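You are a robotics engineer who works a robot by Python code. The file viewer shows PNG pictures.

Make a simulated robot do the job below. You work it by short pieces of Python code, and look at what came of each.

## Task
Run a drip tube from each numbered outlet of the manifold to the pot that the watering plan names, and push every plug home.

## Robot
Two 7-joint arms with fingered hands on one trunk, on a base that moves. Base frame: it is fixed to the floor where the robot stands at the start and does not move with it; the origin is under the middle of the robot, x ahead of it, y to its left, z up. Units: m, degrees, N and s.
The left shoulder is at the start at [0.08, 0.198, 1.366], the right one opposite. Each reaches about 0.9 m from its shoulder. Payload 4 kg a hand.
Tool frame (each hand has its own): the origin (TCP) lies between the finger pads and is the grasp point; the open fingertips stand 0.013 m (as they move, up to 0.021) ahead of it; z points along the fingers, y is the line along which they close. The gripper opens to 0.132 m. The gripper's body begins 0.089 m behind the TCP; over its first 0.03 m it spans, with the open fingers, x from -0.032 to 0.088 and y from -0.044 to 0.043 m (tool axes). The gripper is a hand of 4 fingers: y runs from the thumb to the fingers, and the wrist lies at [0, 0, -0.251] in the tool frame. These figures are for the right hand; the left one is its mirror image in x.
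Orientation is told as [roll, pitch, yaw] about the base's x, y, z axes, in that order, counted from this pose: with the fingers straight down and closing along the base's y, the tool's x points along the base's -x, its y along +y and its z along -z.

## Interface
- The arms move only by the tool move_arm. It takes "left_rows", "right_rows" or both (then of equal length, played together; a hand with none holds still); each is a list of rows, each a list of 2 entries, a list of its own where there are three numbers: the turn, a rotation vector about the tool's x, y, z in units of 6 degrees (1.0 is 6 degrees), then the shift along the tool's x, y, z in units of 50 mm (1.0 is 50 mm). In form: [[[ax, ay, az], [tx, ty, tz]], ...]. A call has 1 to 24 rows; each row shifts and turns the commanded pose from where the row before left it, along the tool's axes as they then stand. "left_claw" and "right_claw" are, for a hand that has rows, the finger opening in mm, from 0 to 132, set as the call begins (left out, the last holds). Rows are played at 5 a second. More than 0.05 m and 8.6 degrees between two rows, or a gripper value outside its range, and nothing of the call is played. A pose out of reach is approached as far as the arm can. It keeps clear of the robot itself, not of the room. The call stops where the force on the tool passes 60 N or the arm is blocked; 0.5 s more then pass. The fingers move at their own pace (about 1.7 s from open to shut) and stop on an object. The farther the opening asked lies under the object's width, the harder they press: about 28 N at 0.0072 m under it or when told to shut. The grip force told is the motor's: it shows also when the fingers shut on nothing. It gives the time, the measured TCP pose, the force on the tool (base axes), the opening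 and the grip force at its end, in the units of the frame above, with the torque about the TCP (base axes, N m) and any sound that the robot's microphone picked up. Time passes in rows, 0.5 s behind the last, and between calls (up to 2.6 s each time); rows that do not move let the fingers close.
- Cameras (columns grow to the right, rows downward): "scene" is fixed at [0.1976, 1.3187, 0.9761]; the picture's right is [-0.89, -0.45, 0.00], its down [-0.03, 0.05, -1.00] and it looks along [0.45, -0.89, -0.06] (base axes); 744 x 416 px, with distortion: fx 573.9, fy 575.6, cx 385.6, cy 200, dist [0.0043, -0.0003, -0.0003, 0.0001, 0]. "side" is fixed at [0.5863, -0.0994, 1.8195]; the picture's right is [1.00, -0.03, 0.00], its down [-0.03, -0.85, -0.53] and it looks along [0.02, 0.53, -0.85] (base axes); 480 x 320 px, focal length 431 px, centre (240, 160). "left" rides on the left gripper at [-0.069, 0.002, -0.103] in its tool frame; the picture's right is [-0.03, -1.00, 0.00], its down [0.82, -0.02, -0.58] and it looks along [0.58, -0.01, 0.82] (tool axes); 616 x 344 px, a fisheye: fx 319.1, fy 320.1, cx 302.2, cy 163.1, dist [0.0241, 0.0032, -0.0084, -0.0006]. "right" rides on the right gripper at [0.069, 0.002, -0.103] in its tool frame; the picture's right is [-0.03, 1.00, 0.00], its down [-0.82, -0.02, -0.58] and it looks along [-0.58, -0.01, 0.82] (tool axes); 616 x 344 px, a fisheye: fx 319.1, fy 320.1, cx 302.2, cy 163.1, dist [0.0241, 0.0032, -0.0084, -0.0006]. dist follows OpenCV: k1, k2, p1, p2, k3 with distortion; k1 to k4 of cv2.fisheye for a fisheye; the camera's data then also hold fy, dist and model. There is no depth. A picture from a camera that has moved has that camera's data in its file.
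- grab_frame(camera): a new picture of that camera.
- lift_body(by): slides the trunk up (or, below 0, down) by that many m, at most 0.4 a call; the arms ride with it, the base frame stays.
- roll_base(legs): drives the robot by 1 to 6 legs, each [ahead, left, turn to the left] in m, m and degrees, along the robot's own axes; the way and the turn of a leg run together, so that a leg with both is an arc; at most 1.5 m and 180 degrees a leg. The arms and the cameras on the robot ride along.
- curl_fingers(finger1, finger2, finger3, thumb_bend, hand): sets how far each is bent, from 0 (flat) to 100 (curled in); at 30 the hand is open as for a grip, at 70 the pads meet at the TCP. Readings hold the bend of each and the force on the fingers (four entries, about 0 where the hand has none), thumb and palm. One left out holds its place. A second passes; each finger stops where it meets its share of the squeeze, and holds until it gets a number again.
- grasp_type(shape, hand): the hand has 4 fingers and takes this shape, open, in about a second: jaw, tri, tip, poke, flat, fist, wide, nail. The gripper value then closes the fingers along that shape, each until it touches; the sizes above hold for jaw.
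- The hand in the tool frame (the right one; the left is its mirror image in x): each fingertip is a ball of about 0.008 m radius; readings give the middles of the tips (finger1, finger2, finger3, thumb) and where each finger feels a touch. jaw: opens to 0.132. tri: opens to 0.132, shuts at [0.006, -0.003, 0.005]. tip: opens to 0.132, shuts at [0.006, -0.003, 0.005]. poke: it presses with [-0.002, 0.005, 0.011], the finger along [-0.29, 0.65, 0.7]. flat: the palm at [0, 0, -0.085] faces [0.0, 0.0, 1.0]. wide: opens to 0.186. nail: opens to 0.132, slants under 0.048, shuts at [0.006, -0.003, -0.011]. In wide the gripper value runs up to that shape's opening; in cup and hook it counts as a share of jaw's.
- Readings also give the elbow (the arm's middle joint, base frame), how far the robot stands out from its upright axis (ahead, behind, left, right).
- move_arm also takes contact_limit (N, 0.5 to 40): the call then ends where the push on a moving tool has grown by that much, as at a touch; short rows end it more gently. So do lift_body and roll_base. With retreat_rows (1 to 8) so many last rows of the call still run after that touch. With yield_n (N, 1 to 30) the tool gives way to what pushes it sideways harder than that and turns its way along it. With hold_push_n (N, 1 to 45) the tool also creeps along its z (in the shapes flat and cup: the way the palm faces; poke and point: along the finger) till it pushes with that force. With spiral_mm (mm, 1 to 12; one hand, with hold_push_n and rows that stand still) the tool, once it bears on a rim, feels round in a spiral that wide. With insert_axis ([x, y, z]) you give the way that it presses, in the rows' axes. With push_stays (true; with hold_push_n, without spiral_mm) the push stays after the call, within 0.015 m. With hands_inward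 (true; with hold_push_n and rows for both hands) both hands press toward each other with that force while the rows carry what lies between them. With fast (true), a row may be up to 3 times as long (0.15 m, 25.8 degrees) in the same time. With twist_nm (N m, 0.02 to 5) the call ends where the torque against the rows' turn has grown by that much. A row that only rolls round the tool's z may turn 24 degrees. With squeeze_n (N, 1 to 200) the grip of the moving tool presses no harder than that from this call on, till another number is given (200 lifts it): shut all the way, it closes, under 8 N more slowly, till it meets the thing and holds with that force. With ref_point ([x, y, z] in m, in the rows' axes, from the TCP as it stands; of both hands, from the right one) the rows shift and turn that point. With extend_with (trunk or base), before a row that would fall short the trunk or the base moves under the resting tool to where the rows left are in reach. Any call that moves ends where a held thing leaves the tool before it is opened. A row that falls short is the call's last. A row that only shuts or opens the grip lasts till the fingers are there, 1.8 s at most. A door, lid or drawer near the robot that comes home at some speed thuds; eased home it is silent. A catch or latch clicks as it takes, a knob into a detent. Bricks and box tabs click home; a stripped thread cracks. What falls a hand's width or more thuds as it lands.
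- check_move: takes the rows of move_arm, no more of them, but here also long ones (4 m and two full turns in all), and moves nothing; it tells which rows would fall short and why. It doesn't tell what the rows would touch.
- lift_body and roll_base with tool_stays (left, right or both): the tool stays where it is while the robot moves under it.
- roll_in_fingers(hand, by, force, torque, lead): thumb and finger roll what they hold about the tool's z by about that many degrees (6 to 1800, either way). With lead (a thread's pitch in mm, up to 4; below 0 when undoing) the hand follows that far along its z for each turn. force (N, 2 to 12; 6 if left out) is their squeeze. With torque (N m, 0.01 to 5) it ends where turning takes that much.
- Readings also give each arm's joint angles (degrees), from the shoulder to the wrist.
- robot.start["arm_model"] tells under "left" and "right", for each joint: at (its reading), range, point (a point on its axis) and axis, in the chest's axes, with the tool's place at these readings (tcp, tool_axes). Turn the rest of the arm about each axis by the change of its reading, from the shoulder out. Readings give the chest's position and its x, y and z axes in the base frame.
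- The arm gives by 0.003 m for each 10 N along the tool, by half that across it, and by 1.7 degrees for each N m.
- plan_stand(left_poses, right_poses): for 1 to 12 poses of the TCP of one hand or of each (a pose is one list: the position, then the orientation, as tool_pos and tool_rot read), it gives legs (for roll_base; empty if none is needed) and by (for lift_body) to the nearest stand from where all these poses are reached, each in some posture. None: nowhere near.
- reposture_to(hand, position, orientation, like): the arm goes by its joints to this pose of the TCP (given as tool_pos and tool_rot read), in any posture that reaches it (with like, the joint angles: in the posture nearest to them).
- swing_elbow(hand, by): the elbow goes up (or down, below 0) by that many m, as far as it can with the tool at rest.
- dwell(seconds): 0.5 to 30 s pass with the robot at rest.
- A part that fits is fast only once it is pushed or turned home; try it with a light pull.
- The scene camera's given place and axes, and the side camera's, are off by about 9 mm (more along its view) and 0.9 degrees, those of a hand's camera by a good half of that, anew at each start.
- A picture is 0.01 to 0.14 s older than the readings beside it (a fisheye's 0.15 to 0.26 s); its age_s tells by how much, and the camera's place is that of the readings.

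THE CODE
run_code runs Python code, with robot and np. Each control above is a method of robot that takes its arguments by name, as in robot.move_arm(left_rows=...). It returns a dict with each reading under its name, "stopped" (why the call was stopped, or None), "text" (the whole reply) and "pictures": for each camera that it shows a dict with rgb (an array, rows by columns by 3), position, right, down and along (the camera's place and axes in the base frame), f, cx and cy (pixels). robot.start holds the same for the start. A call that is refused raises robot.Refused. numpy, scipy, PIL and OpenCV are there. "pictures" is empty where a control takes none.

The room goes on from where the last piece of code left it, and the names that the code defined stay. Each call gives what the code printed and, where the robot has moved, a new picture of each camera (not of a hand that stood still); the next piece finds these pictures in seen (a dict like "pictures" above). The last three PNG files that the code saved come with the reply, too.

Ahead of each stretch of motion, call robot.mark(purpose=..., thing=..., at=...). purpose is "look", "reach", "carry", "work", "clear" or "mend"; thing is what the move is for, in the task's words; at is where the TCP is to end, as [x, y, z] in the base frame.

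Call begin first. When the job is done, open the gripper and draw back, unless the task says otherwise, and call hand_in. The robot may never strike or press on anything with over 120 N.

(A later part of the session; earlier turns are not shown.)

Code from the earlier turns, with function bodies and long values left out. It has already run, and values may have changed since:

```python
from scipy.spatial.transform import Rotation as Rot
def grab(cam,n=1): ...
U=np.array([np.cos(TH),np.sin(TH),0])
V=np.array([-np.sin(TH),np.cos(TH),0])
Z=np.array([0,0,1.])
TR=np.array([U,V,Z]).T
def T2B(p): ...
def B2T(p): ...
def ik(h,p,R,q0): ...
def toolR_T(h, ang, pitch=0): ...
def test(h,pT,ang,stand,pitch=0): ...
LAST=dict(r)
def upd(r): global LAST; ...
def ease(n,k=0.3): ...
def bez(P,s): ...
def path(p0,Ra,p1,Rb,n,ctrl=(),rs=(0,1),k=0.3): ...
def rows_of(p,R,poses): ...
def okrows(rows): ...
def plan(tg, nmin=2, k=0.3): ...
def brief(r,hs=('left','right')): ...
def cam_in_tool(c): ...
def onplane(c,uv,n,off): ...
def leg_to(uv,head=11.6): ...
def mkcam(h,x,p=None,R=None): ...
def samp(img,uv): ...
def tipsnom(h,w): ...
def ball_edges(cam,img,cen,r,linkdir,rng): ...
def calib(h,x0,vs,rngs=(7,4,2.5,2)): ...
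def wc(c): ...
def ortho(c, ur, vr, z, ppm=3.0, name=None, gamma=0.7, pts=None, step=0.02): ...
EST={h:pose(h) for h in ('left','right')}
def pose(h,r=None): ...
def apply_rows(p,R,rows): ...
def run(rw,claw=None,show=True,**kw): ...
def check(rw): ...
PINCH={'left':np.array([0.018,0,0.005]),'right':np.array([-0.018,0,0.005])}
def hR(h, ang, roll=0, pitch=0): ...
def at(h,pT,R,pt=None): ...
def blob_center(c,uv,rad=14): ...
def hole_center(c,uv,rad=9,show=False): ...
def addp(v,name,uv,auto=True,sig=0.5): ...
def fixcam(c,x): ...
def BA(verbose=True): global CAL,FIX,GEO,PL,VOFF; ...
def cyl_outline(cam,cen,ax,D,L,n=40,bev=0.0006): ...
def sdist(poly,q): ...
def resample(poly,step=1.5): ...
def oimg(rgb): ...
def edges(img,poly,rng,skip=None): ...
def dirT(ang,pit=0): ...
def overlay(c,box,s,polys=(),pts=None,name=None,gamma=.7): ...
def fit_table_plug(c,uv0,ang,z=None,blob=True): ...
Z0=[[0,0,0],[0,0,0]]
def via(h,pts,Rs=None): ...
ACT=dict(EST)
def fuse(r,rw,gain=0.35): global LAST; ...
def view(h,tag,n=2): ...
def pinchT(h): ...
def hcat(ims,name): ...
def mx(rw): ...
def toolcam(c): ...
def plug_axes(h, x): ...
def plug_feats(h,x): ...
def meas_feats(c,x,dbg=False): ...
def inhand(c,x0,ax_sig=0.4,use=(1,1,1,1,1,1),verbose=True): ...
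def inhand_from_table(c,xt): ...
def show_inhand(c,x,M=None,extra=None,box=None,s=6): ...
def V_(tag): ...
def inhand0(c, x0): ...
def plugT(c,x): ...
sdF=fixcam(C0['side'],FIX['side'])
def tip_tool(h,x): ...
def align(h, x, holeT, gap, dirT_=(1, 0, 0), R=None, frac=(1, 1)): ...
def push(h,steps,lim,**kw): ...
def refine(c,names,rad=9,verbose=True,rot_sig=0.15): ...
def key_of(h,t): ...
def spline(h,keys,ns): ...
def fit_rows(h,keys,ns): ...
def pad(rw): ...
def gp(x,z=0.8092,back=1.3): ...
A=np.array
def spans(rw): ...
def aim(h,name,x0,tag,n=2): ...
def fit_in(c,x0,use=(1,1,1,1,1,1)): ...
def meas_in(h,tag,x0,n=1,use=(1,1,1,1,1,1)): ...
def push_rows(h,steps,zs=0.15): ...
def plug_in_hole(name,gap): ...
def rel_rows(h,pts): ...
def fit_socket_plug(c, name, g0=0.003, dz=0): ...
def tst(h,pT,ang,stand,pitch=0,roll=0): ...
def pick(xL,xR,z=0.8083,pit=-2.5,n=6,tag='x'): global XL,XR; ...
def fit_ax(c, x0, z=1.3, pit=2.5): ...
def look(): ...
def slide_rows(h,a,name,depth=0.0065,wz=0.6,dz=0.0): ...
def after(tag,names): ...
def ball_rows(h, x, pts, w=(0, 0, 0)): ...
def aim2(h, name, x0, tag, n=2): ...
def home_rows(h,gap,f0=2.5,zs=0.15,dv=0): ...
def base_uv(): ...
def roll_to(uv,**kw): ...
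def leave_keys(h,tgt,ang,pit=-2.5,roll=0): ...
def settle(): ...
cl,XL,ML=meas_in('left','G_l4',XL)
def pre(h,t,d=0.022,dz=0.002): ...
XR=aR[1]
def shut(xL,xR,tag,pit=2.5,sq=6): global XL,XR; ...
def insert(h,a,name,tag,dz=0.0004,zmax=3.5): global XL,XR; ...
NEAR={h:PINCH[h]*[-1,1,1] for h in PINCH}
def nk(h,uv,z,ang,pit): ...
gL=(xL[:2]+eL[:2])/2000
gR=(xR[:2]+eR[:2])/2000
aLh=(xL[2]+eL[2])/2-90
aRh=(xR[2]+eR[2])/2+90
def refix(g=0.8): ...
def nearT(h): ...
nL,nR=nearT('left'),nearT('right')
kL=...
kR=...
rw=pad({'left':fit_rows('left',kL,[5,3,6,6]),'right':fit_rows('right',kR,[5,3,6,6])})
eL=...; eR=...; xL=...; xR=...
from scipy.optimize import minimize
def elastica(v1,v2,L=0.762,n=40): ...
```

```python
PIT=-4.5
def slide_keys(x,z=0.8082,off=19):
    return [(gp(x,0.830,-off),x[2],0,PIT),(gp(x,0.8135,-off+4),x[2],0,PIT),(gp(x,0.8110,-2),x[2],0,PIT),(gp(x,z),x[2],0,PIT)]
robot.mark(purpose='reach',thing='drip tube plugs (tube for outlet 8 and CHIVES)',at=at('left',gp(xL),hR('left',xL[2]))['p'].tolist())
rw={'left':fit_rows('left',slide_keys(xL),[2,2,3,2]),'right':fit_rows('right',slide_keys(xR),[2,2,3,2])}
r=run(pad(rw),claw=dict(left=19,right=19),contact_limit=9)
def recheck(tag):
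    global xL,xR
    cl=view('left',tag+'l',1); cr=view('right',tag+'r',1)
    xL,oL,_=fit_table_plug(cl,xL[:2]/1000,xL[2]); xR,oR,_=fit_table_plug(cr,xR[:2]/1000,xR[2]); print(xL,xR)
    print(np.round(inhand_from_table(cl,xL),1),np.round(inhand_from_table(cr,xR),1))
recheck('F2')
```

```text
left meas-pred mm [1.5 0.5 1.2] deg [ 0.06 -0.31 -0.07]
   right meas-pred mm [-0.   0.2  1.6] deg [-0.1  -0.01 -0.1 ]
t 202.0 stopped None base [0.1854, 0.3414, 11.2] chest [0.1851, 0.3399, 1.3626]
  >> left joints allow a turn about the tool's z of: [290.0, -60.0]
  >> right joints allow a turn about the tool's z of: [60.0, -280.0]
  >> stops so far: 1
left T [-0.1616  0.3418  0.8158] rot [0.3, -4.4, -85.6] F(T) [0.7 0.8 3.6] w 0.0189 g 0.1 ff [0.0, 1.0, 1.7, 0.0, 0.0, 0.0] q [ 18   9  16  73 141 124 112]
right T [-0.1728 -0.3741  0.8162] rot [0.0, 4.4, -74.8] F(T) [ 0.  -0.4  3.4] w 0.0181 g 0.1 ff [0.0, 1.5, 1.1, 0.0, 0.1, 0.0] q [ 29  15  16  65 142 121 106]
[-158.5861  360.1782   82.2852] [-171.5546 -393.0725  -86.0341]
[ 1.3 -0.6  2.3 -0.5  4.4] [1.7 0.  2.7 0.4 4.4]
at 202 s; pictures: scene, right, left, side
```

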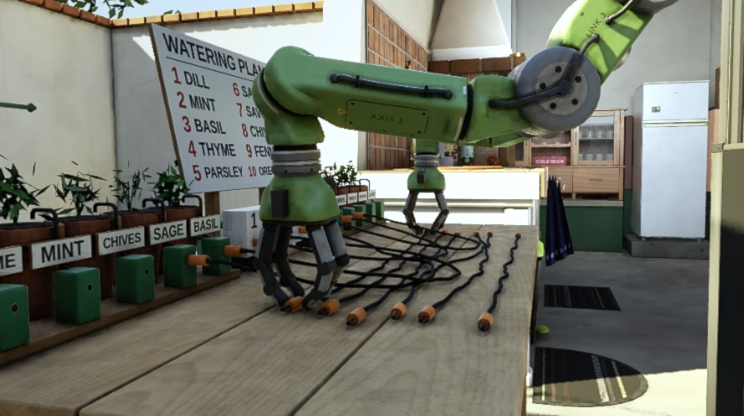

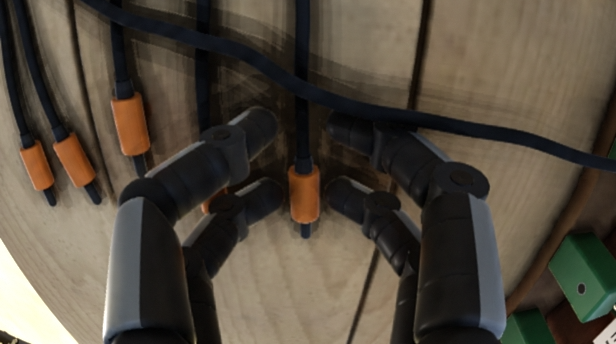

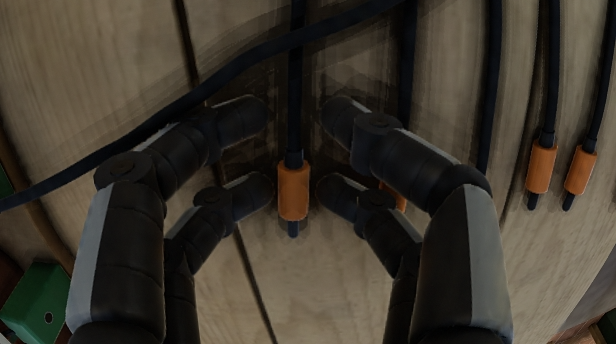

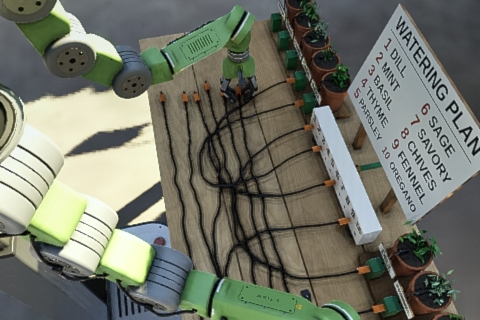

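```python
def shut(xL,xR,tag,pit=4.5,sq=6):
    global XL,XR
    hs=[h for h,x in (('left',xL),('right',xR)) if x is not None]
    r=run({h:[Z0]*4 for h in hs},claw={h:0 for h in hs},squeeze_n=sq)
    ims=[]; cs={h:view(h,tag+'_'+h[0]+'g',1) for h in hs}
    for h,x in (('left',xL),('right',xR)):
        if x is None: continue
        c=cs[h]; X=inhand_from_table(c,x); X[1]=np.clip(X[1],-1,1); X[2]=1.4; X[3]=np.clip(X[3],-3,3)
        X,M=fit_in(c,X); X=fit_ax(c,X,1.4,pit); ims.append(show_inhand(c,X,M)); print(h,r[h+'_fingertips'])
        if h=='left': XL=X
        else: XR=X
    hcat(ims,'c.png'); return r
r=shut(xL,xR,'F')
def held(): return all(min(LAST[h+'_finger forces'][1:3])>3 for h in ('left','right'))
robot.mark(purpose='carry',thing='drip tube for outlet 8 and CHIVES',at=T2B([-0.06,0.419,0.855]).tolist())
kL=[(A([-0.165,0.360,0.843]),86,0,2),(A([-0.21,0.362,0.883]),89,0,7),(A([-0.28,0.375,0.912]),89,0,9),(A([-0.35,0.400,0.926]),87,0,10)]
kR=[(A([-0.175,-0.391,0.843]),-88,0,2),(A([-0.213,-0.388,0.883]),-89,0,7),(A([-0.28,-0.372,0.912]),-89,0,9),(A([-0.35,-0.345,0.926]),-87,0,10)]
ns=[3,3,3,6]
rw={'left':fit_rows('left',kL,ns),'right':fit_rows('right',kR,ns)}
print(mx(rw),spans(rw)[1])
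if held() and check(rw):
    r=run(rw); look()
    cl,XL,ML=meas_in('left','F_l4',XL); cr,XR,MR=meas_in('right','F_r4',XR)
```

```text
left meas-pred mm [1.8 0.  1. ] deg [ 0.06 -0.31 -0.07]
   right meas-pred mm [0.  0.5 1.3] deg [-0.1  -0.01 -0.1 ]
t 203.7 stopped None base [0.1854, 0.3414, 11.1] chest [0.1855, 0.3399, 1.3625]
  >> left joints allow a turn about the tool's z of: [290.0, -60.0]
  >> right joints allow a turn about the tool's z of: [60.0, -280.0]
  >> stops so far: 1
left T [-0.1613  0.3413  0.8156] rot [0.3, -4.4, -85.6] F(T) [ 0.2 -0.2  3.6] w 0.0 g 6.1 ff [0.1, 6.7, 5.0, 0.0, 0.1, 0.0] q [ 18   9  16  73 141 124 112]
right T [-0.1727 -0.3738  0.8159] rot [0.0, 4.4, -74.8] F(T) [1.1 0.1 2.5] w 0.0 g 5.6 ff [0.1, 7.6, 5.6, 0.1, 0.1, 0.0] q [ 29  15  16  65 142 121 106]
left inhand [1.75 0.5  1.28 1.28 8.16] res [-0.16  0.53 -0.19  0.   -0.   -0.  ]
left on table [1.88 0.48 1.43 1.33 8.1 ]
left [[-0.0183, 0.0088, 0.0071], [0.0179, 0.0117, 0.0058], [0.0181, -0.0135, 0.0056], [-0.019, -0.0058, 0.007]]
right inhand [ 1.97 -0.49  2.1  -1.86  7.84] res [-0.12  0.31 -0.15  0.03 -0.11  0.07]
right on table [ 1.42 -0.5   1.43 -1.78  7.43]
right [[0.0184, 0.0079, 0.0071], [-0.018, 0.012, 0.0042], [-0.018, -0.0133, 0.0053], [0.0182, -0.0061, 0.0062]]
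{'left': (np.float64(2.8), 28, 15), 'right': (np.float64(2.6), 28, 15)} [751. 751. 751. 751. 751. 750. 749. 748. 747. 746. 746. 745. 745. 745. 745.]
every row is in reach
   left meas-pred mm [-0.8 -0.1 -2.7] deg [-0.2  -0.09  0.18]
   right meas-pred mm [1.  0.4 0.7] deg [-0.1  -0.01  0.1 ]
t 208.2 stopped None base [0.1854, 0.3414, 11.1] chest [0.184, 0.3403, 1.3613]
  >> left joints allow a turn about the tool's z of: [50.0, -100.0]
  >> right joints allow a turn about the tool's z of: [100.0, -50.0]
  >> stops so far: 1
left T [-0.3518  0.3813  0.9251] rot [0.1, 9.8, -81.2] F(T) [ 0.6 -0.4  0. ] w 0.0 g 6.3 ff [0.1, 5.2, 5.0, 0.0, 0.0, 0.0] q [ 27 -34  43 110 110 149  86]
right T [-0.35   -0.3261  0.9285] rot [0.0, -10.1, -75.3] F(T) [-0.5  0.5  0.3] w 0.0 g 6.3 ff [0.0, 5.8, 5.7, 0.1, 0.0, 0.0] q [ 26 -34  45 108 110 148  86]
left inhand [1.98 0.93 1.92 1.24 7.6 ] res [-0.19  0.52 -0.17  0.02 -0.04  0.03]
right inhand [ 1.44 -0.89  2.15 -1.04  7.57] res [-0.05  0.09 -0.05  0.07 -0.19  0.11]
at 208 s; pictures: scene, right, left, side, c.png, a.png, b.png
```

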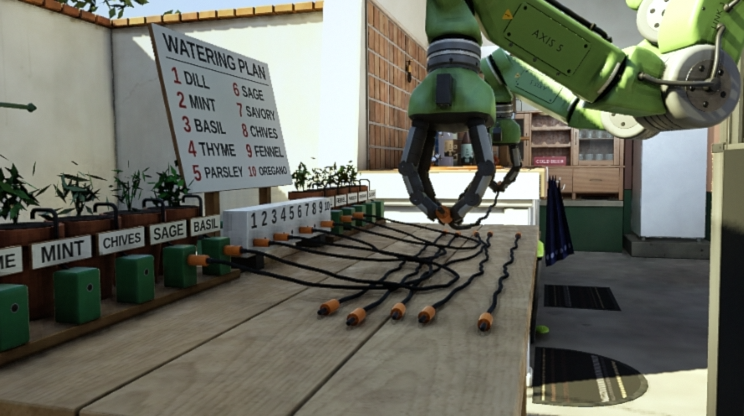

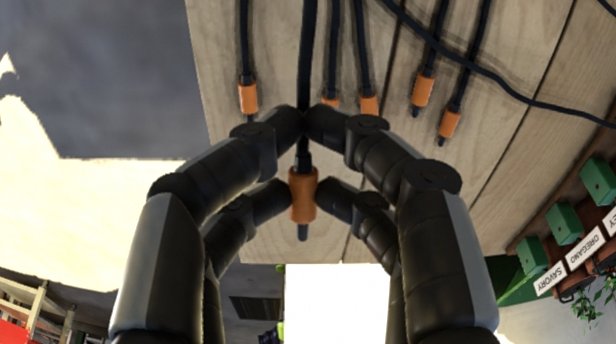

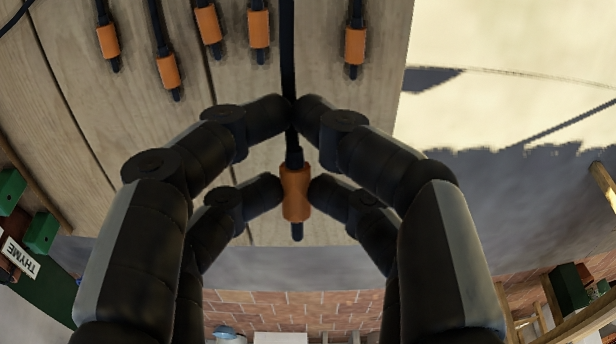

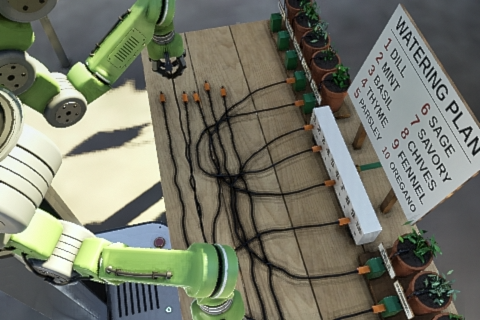

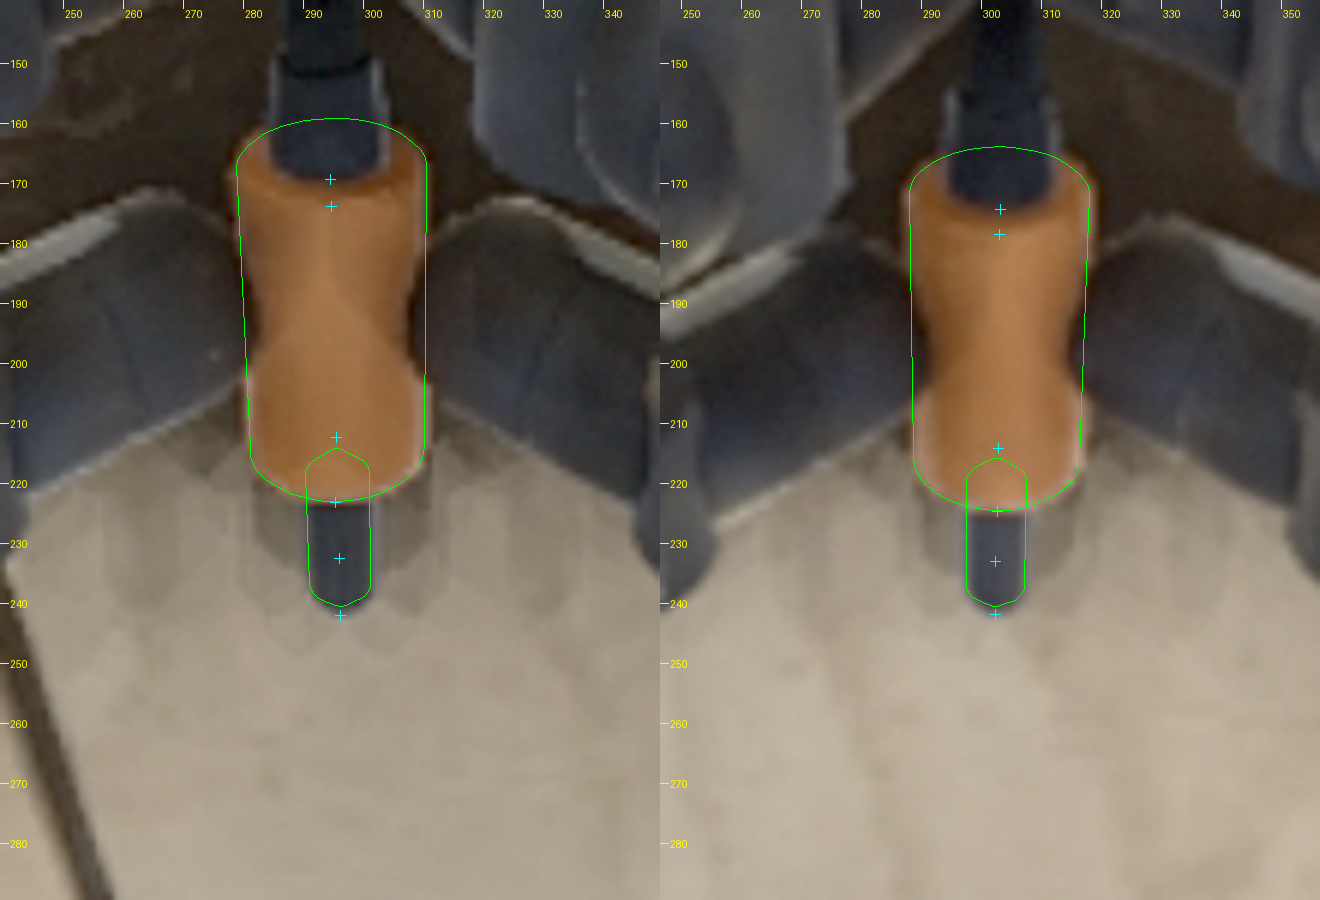

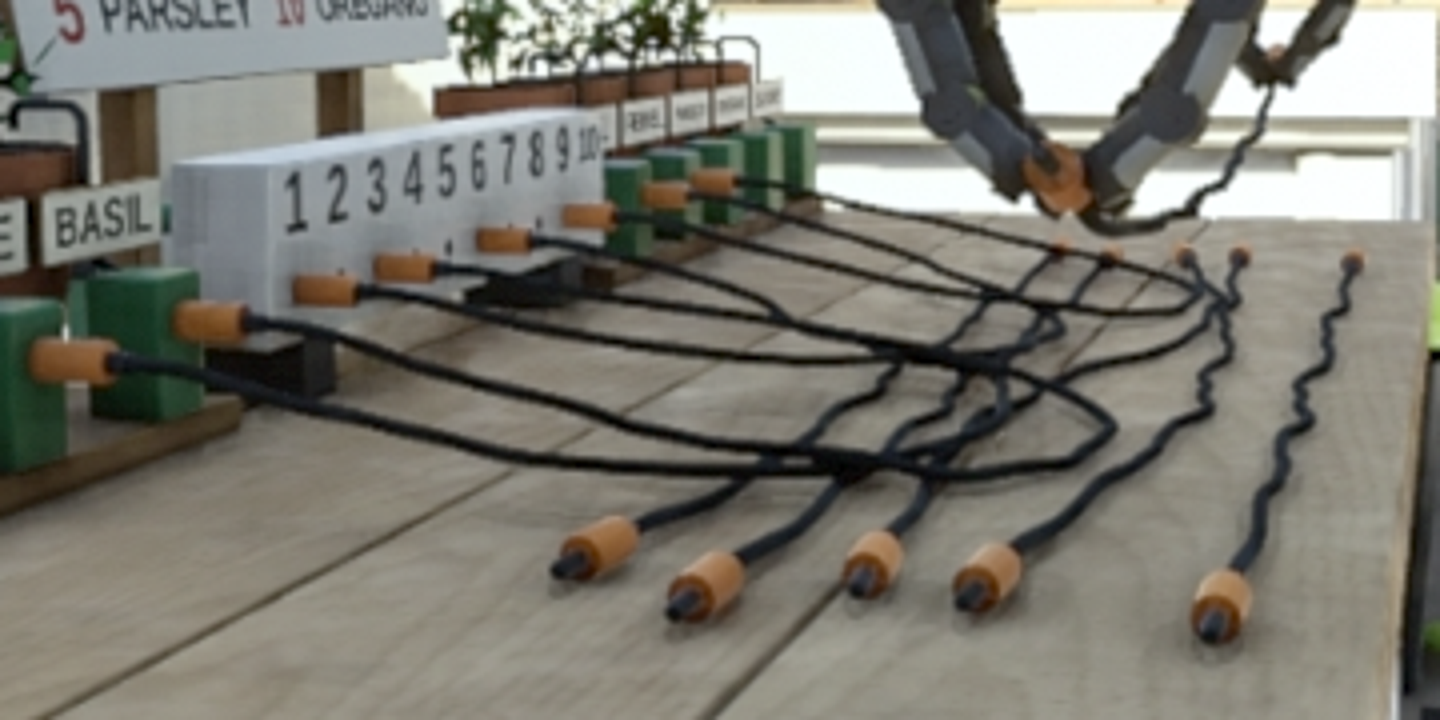

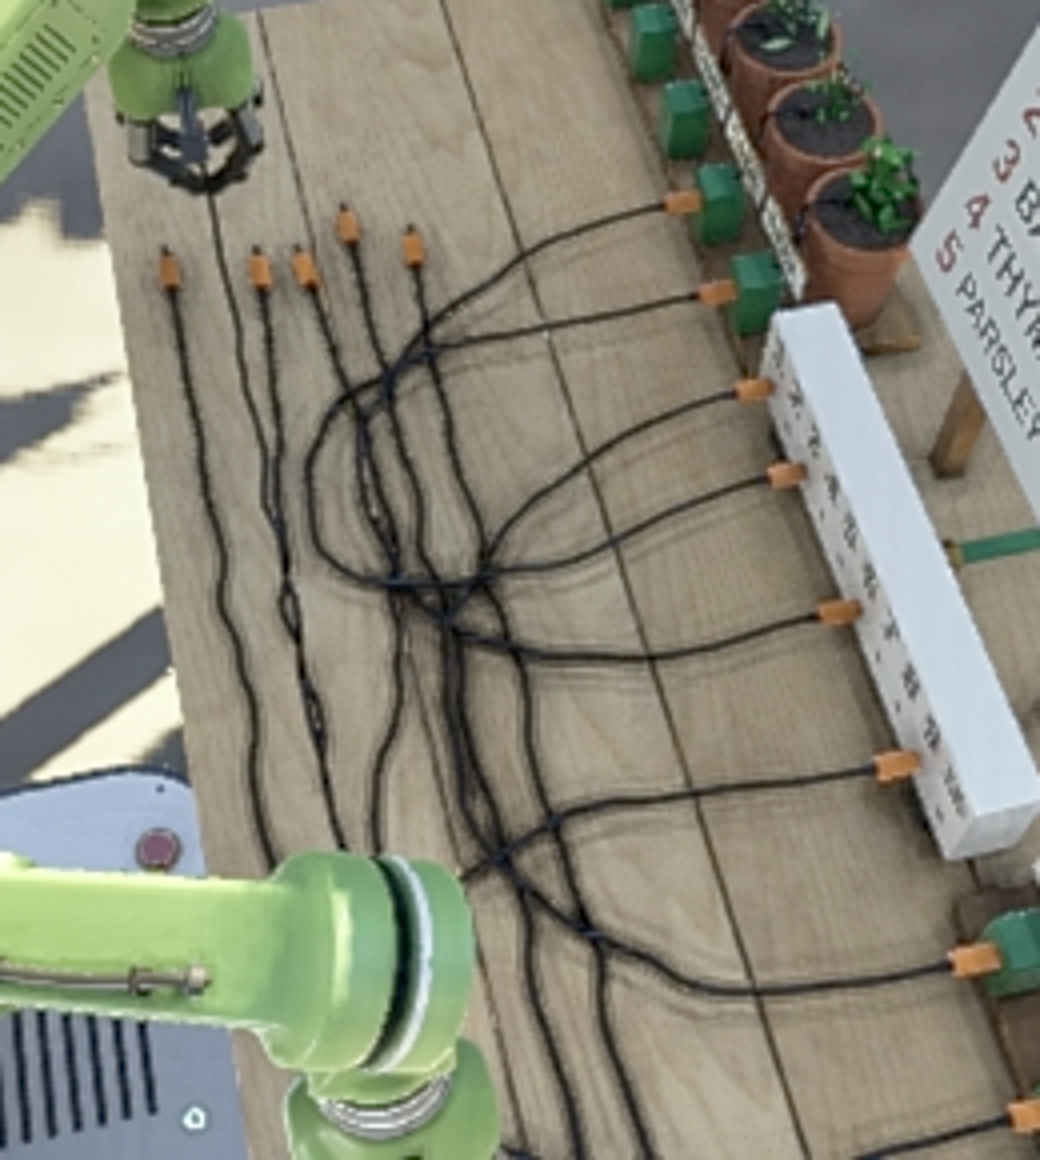

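```python
def slide_rows(h,a,name,depth=0.0065,wz=0.6,dz=0.0,pmax=5.0):
    c,x,M,hc,Hs,tip,d=a; Hm=HOLE[name]
    p,R=EST[h]; t,dl=tip_tool(h,x)
    keep=max(0,x[4]-pmax) if name[0]=='m' else 0     # don't lean the knuckles into the manifold
    w=np.cross(R@dl,TR@dirT(0,keep))*0.8
    H=A([Hm[0],Hs[1],wz*Hs[2]+(1-wz)*Hm[2]+dz]); D=H+[depth,0,0]-tip
    print(h,'du,dv,dz',np.round(D*1000,1),'turn',np.round(np.degrees(w@TR),1))
    fr=[(0.18,.5),(0.36,.9),(0.51,1),(0.64,1),(0.76,1),(0.88,1),(1,1)]; out=[]
    for f,b in fr:
        Rk=Rot.from_rotvec(w*b).as_matrix()@R
        out.append((p+R@t+U*D[0]*f+(V*D[1]+Z*D[2])*b-Rk@t,Rk))
    return rows_of(p,R,out)
def tgt(h,X,name,roll=0,dv=-0.001):
    keep=max(0,X[4]-5) if name[0]=='m' else 0
    return align(h,X,HOLE[name]+[0,dv,0],0.0145,dirT_=dirT(0,keep),R=hR(h,0,roll))
roll_to((-0.59,0.12))
tL=tgt('left',XL,'hchives'); tR=tgt('right',XR,'m8',-12)
kL=[(A([-0.19,0.497,0.915]),72,0,10),(A([-0.118,0.470,0.898]),48,0,7),(A([-0.080,0.440,0.874]),22,0,0),pre('left',tL),tL]
kR=[(A([-0.24,-0.232,0.918]),-76,0,10),(A([-0.175,-0.200,0.908]),-52,-3,7),(A([-0.105,-0.138,0.886]),-23,-8,0),pre('right',tR),tR]
ns=[4,4,4,4,3]
rw={'left':fit_rows('left',kL,ns),'right':fit_rows('right',kR,ns)}
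print(mx(rw),spans(rw)[1])
if held() and len(rw['left'])==len(rw['right']) and check(rw):
    r=run(rw)
    aL=aim('left','hchives',XL,'F_l5',1); aR=aim('right','m8',XR,'F_r5',1)
    hcat([show_inhand(aL[0],aL[1],aL[2],[aL[3]]),show_inhand(aR[0],aR[1],aR[2],[aR[3]])],'a.png')
```

```text
t 210.3 stopped None base [0.2337, 0.4383, 11.5] chest [0.2363, 0.4441, 1.3606]
  >> stops so far: 1
left T [-0.2801  0.4744  0.9253] rot [0.1, 9.6, -81.0] F(T) [-0.3 -0.5  0.9] w 0.0 g 5.9 ff [0.0, 5.2, 5.0, 0.1, 0.1, 0.0] q [ 26 -34  42 110 110 149  86]
right T [-0.2771 -0.2336  0.9279] rot [0.0, -10.1, -75.2] F(T) [-0.3  1.1  0.3] w 0.0 g 6.1 ff [0.0, 5.8, 5.6, 0.0, 0.1, 0.1] q [ 26 -34  44 108 110 148  86]
base [-0.5874  0.1224] [-0.2801  0.4915  0.9235] [-0.2781 -0.2538  0.9258]
{'left': (np.float64(8.0), 26, 19), 'right': (np.float64(7.7), 23, 19)} [744. 741. 736. 731. 722. 708. 691. 672. 651. 626. 601. 579. 558. 537. 520. 514. 514. 514. 514.]
every row is in reach
   left meas-pred mm [-0.  -0.   2.2] deg [ 0.27 -0.28  0.2 ]
   right meas-pred mm [-1.5  0.1  1.2] deg [ 0.    0.06 -0.14]
t 215.0 stopped None base [0.2336, 0.438, 11.5] chest [0.2357, 0.4419, 1.3597]
  >> left joints allow a turn about the tool's z of: [210.0, -150.0]
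  >> right joints allow a turn about the tool's z of: [130.0, -230.0]
  >> stops so far: 1
left T [-0.0551  0.4174  0.8615] rot [-0.2, -7.3, -169.4] F(T) [-0.  -0.1 -0.3] w 0.0 g 5.4 ff [0.0, 5.1, 4.9, 0.1, 0.0, 0.0] q [ 12  15  29  54 129 133  28]
right T [-0.0561 -0.0956  0.8583] rot [-12.0, 5.1, 10.9] F(T) [-0.2 -0.7 -0.2] w 0.0 g 5.5 ff [0.0, 5.7, 5.7, 0.0, 0.0, 0.1] q [ -4  10  32  56 120 131  44]
left inhand [2.08 0.99 2.35 0.75 7.95] res [-0.2   0.69 -0.19  0.04 -0.11  0.07]
left hchives hole seen [  4.3 417.4 849.2] model [  4.3 419.  849.8] area 77 ball [-10.1 417.9 850.4] dir [-0.4  0.5]
right inhand [ 1.44 -0.92  2.75 -1.18  6.72] res [ 0.01 -0.03  0.02  0.03 -0.08  0.05]
right m8 hole seen [  4.7 -98.5 849.6] model [  4.7 -97.2 849.8] area 101 ball [-10.4 -98.5 849.3] dir [-0.4  1.8]
at 216 s; pictures: scene, right, left, side, a.png
```

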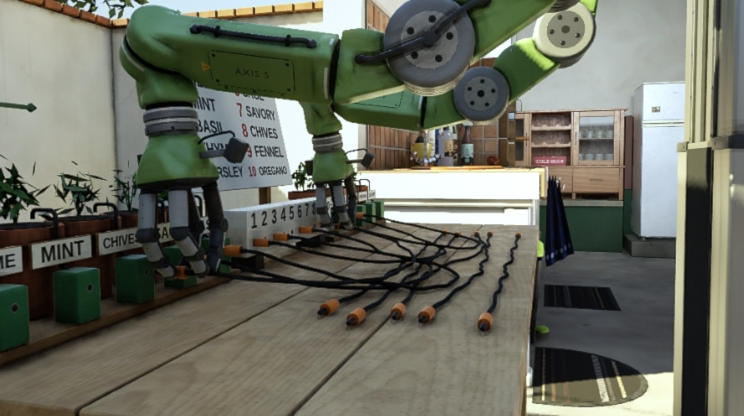

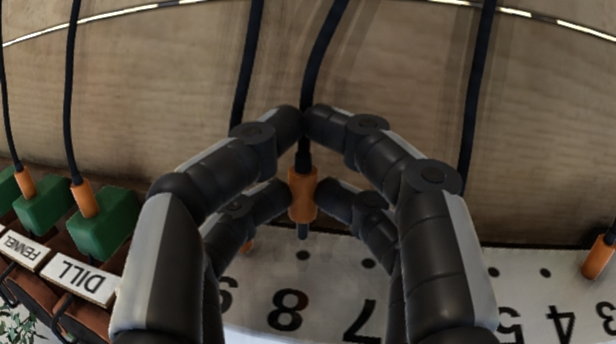

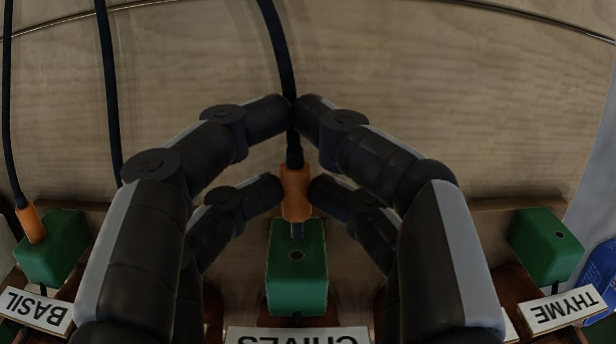

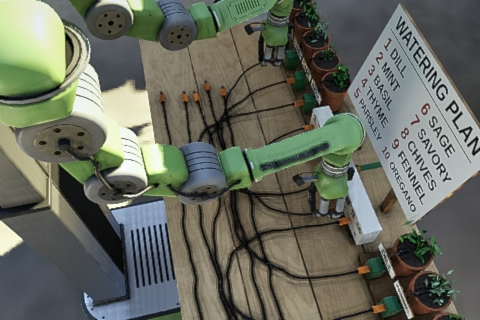

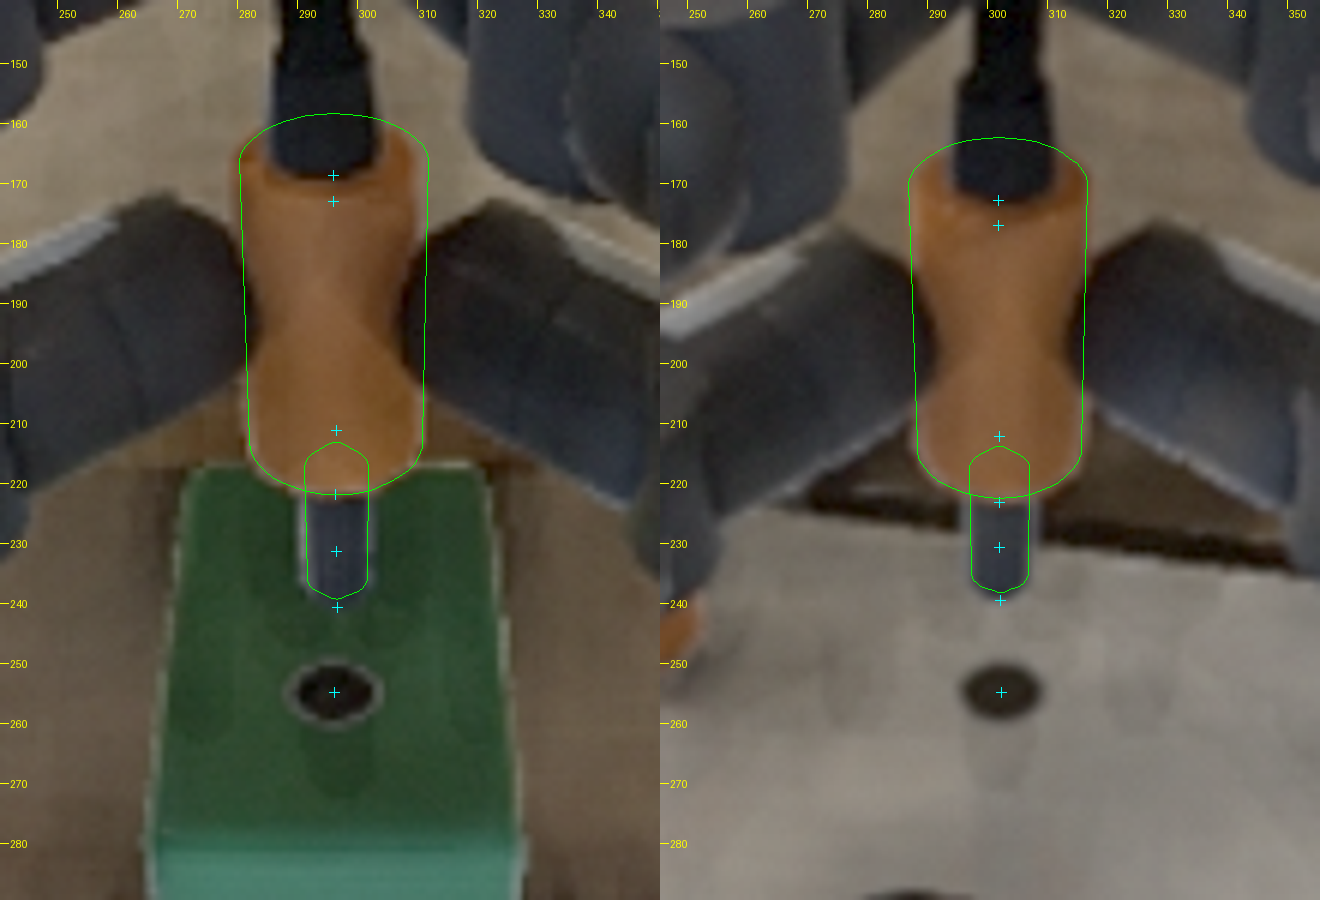

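```python
def insert2(aL,aR,nL,nR,tag,order=('right','left'),dz=0.0005,zmax=4.0):
    global XL,XR
    a=dict(left=aL,right=aR); nm=dict(left=nL,right=nR); st={}
    r=run({h:slide_rows(h,a[h],nm[h],depth=0.007,dz=dz) for h in a},contact_limit=7)
    for h in a:
        c,x,M=meas_in(h,tag+'i'+h[0],a[h][1],1,(1,1,0,1,1,0)); tip,d=plugT(c,x)
        gap=(HOLE[nm[h]][0]+0.013-tip[0])*1000; F=A(r[h+'_contact_force'])@TR; print(h,'ball',tip,'gap',round(gap,1)); st[h]=(gap,F,x)
    XL,XR=st['left'][2],st['right'][2]
    if r['stopped']: return
    for h in order:
        gap,F,x=st[h]
        if gap>9.5 or x[2]>zmax or abs(F[2])>3: print('held back',h); return
        r=run({h:home_rows(h,gap,f0=-F[0])},contact_limit=27,retreat_rows=2,squeeze_n=20)
        c,x,M=meas_in(h,tag+'j'+h[0],x,1,(1,1,0,1,1,0)); print(h,'ball',plugT(c,x)[0])
        if 'snap' not in r['text']: print('NO SNAP',h); return
    return True
robot.mark(purpose='work',thing='plugs into outlet 8 and the CHIVES pot',at=T2B([-0.026,0.419,0.858]).tolist())
print(insert2(aL,aR,'hchives','m8','F6'))
```

```text
left du,dv,dz [21.5 -0.5 -0.4] turn [0.  0.4 0.3]
right du,dv,dz [22.1 -0.   0.9] turn [-0.   0.   0.3]
   left meas-pred mm [-3.4 -1.2  1.1] deg [0.09 0.14 0.01]
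   right meas-pred mm [-1.7 -0.6 -0.4] deg [0.01 0.21 0.12]
t 217.8 stopped None base [0.2334, 0.4379, 11.5] chest [0.2344, 0.4421, 1.3622]
  >> left joints allow a turn about the tool's z of: [210.0, -140.0]
  >> right joints allow a turn about the tool's z of: [130.0, -230.0]
  >> stops so far: 1
left T [-0.0369  0.4155  0.861 ] rot [-0.1, -8.0, -169.2] F(T) [-4.2 -0.2 -0.3] w 0.0 g 6.3 ff [0.0, 4.8, 5.2, 0.1, 0.0, 0.1] q [ 11  22  24  49 131 130  31]
right T [-0.0347 -0.0965  0.8581] rot [-12.0, 5.3, 11.4] F(T) [-2.8  0.4  1. ] w 0.0 g 6.0 ff [0.1, 6.0, 6.1, 0.1, 0.0, 0.1] q [ -4  17  28  52 123 128  46]
left inhand [2.1  0.86 3.37 2.06 4.38] res [-0.03  0.02  0.    0.   -0.   -0.  ]
left ball [0.0078 0.4167 0.8483] gap 9.6
right inhand [ 1.43 -1.18  3.4  -2.83  8.79] res [ 0.02 -0.02  0.   -0.    0.   -0.  ]
right ball [ 0.0098 -0.1     0.8501] gap 7.9
   right meas-pred mm [-0.3  0.4  0.1] deg [ 0.01 -0.19  0.22]
t 220.2 stopped None base [0.2338, 0.438, 11.5] chest [0.2354, 0.4415, 1.3616]
  >> right joints allow a turn about the tool's z of: [130.0, -230.0]
  >> heard: snap
  >> stops so far: 1
right T [-0.0262 -0.0955  0.8593] rot [-12.0, 4.9, 11.5] F(T) [-2.7 -0.2  2.6] w 0.0 g 5.0 ff [0.0, 6.9, 6.0, 0.0, 0.0, 0.0] q [ -4  19  27  51 123 127  47]
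right inhand [ 1.45 -1.25  8.47 -0.54  0.03] res [-0.04  0.04 -0.    0.01 -0.01  0.  ]
right ball [ 0.0179 -0.0998  0.8426]
held back left
None
at 220 s; pictures: scene, right, left, side
```

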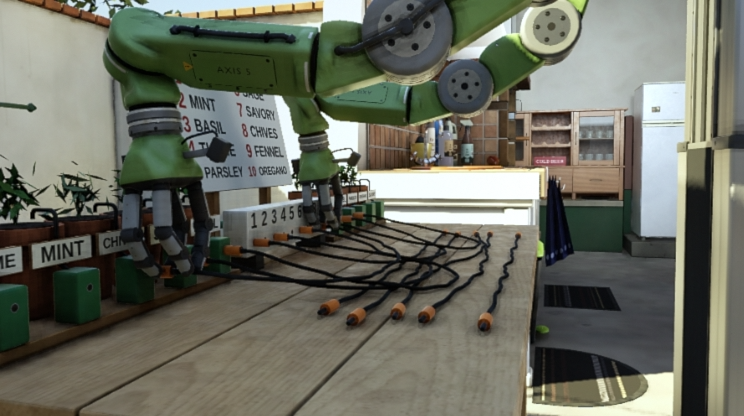

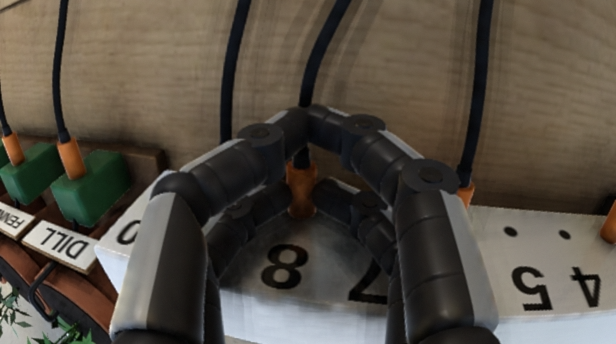

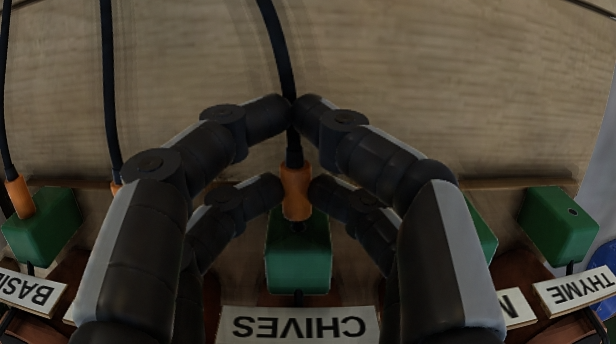

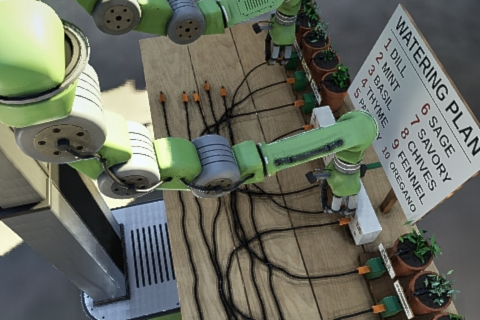

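```python
c,x,M=meas_in('left','F7l',XL,1,(1,1,0,1,1,0)); tip,d=plugT(c,x); print(tip,d)
show_inhand(c,x).save('a.png')
gap=(HOLE['hchives'][0]+0.013-tip[0])*1000; F=A(LAST['left_contact_force'])@TR; print(gap,F)
r=run({'left':home_rows('left',gap,f0=-F[0],zs=0.13)},contact_limit=27,retreat_rows=2,squeeze_n=20)
c,x,M=meas_in('left','F8l',x,1,(1,1,0,1,1,0)); print(plugT(c,x))
```

```text
left inhand [2.09 0.87 3.47 2.02 5.38] res [ 0.01 -0.01  0.   -0.    0.   -0.  ]
[0.0101 0.4178 0.8483] [ 0.9988  0.0196 -0.044 ]
7.2006606233808705 [-2.218  -0.3614  0.1   ]
   left meas-pred mm [2.2 0.  0.6] deg [-0.05 -0.31 -0.21]
t 222.5 stopped None base [0.2338, 0.438, 11.4] chest [0.2358, 0.4435, 1.3619]
  >> left joints allow a turn about the tool's z of: [210.0, -140.0]
  >> heard: snap
  >> stops so far: 1
left T [-0.0257  0.4167  0.8618] rot [0.0, -7.6, -169.5] F(T) [-0.9 -0.  -1.7] w 0.0 g 4.8 ff [0.1, 8.5, 8.1, 0.0, 0.0, 0.0] q [ 11  25  23  48 132 128  32]
left inhand [2.09 0.51 4.38 1.74 5.75] res [ 0. -0. -0. -0.  0. -0.]
(array([0.0175, 0.4172, 0.8485]), array([ 0.9993,  0.0133, -0.0356]))
at 222 s; pictures: scene, left, side, a.png
```

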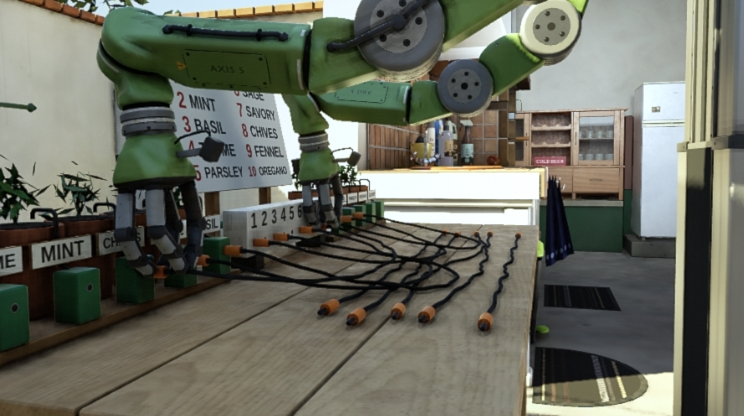

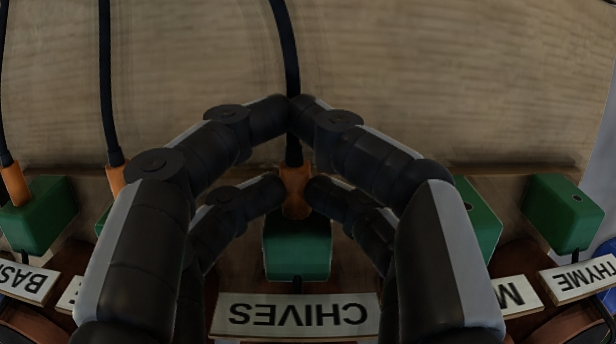

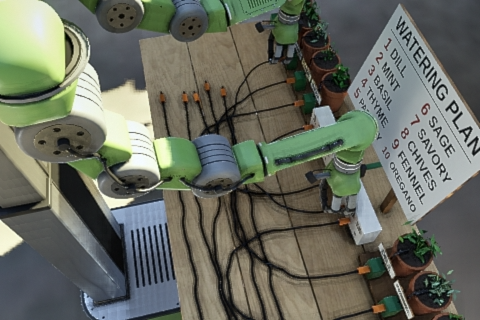

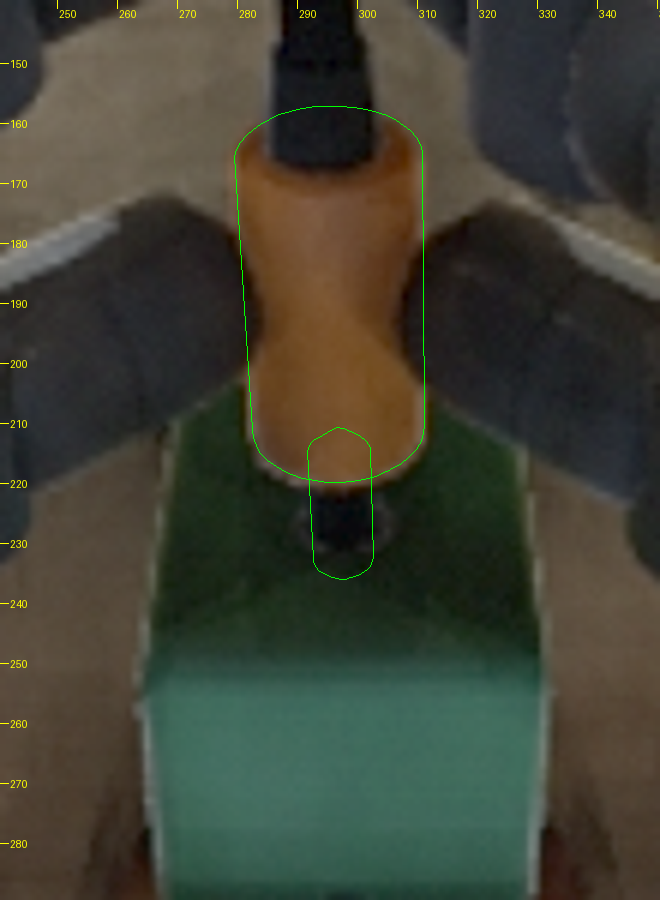

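```python
def goto_hover(P,hL,hR_,claws,thing_from,thing_to,ns=(2,3,7,7)):
    D=np.r_[A(P)-base_uv(),0]
    robot.mark(purpose='clear',thing=thing_from,at=T2B(A(hL[0])-D).tolist())
    kL=leave_keys('left',A(hL[0])-D,*hL[1:]); kR=leave_keys('right',A(hR_[0])-D,*hR_[1:])
    rw=pad({'left':fit_rows('left',kL,ns),'right':fit_rows('right',kR,ns)}); print(mx(rw),D)
    if not check(rw): return False
    r=run(rw,claw=claws,squeeze_n=6)
    if r['stopped']: return False
    robot.mark(purpose='reach',thing=thing_to,at=T2B([hL[0][0],hL[0][1]-0.03,0.816]).tolist())
    roll_to(P); return True
def survey(tag,uL,uR):
    global xL,xR,cl,cr
    cl=view('left',tag+'l'); cr=view('right',tag+'r')
    xL,oL,_=fit_table_plug(cl,uL[:2],uL[2]); xR,oR,_=fit_table_plug(cr,uR[:2],uR[2]); print(xL,xR)
    hcat([overlay(cl,(150,0,460,240),2.5,[oL]),overlay(cr,(150,0,460,240),2.5,[oR])],'a.png')
    cd=grab('side',2); s=dict(sdF); s['rgb']=cd['rgb']; ortho(s,(-0.46,0.06),(-0.5,0.68),0.81,1.25,'b.png',step=0.05)
if goto_hover((-0.66,-0.04),([-0.204,0.385,0.875],85,PIT),([-0.210,-0.410,0.875],-90,PIT),dict(left=19,right=19),'plugs at outlet 8 and CHIVES','drip tube plugs (tube for outlet 7 and SAVORY)'):
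    survey('E0',(-0.206,0.362,84),(-0.2155,-0.392,-90))
```

```text
{'left': (np.float64(8.3), 15, 20), 'right': (np.float64(7.9), 16, 20)} [-0.072  -0.1619  0.    ]
every row is in reach
   left meas-pred mm [ 0.3 -0.9  0.7] deg [-0.  -0.   0.2]
   right meas-pred mm [-0.4  0.4 -1.3] deg [ 0.2  -0.2  -0.02]
t 228.0 stopped None base [0.2336, 0.438, 11.5] chest [0.2359, 0.4417, 1.3618]
  >> left joints allow a turn about the tool's z of: [270.0, -90.0]
  >> right joints allow a turn about the tool's z of: [80.0, -290.0]
  >> stops so far: 1
left T [-0.1332  0.5286  0.8821] rot [0.0, -4.5, -83.2] F(T) [-0.4 -0.1  0.2] w 0.0197 g 0.1 ff [0.0, 0.1, 0.0, 0.0, 0.1, 0.0] q [ 32   7  25  76 127 144  88]
right T [-0.1384 -0.2302  0.8801] rot [0.2, 4.7, -78.4] F(T) [ 0.5 -0.5  1. ] w 0.0203 g 0.0 ff [0.1, 0.0, 0.0, 0.0, 0.0, 0.0] q [ 25   0  28  82 126 146  98]
t 230.1 stopped None base [0.1944, 0.268, 11.6] chest [0.1967, 0.267, 1.3618]
  >> stops so far: 1
left T [-0.2046  0.3671  0.883 ] rot [0.1, -4.4, -83.3] F(T) [-0.3 -1.   0.1] w 0.0197 g 0.0 ff [0.0, 0.0, 0.0, 0.0, 0.0, 0.0] q [ 32   7  25  76 127 144  88]
right T [-0.2113 -0.3932  0.8796] rot [0.2, 4.7, -78.4] F(T) [ 0.5 -0.2  0.4] w 0.0203 g 0.1 ff [0.0, 0.1, 0.0, 0.1, 0.0, 0.0] q [ 25   0  28  82 126 146  98]
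base [-0.6618 -0.0431] [-0.2033  0.3848  0.8763] [-0.2111 -0.4109  0.8735]
[-206.5644  361.9236   85.0549] [-216.7517 -393.4603  -90.4629]
at 230 s; pictures: scene, right, left, side, a.png, b.png
```

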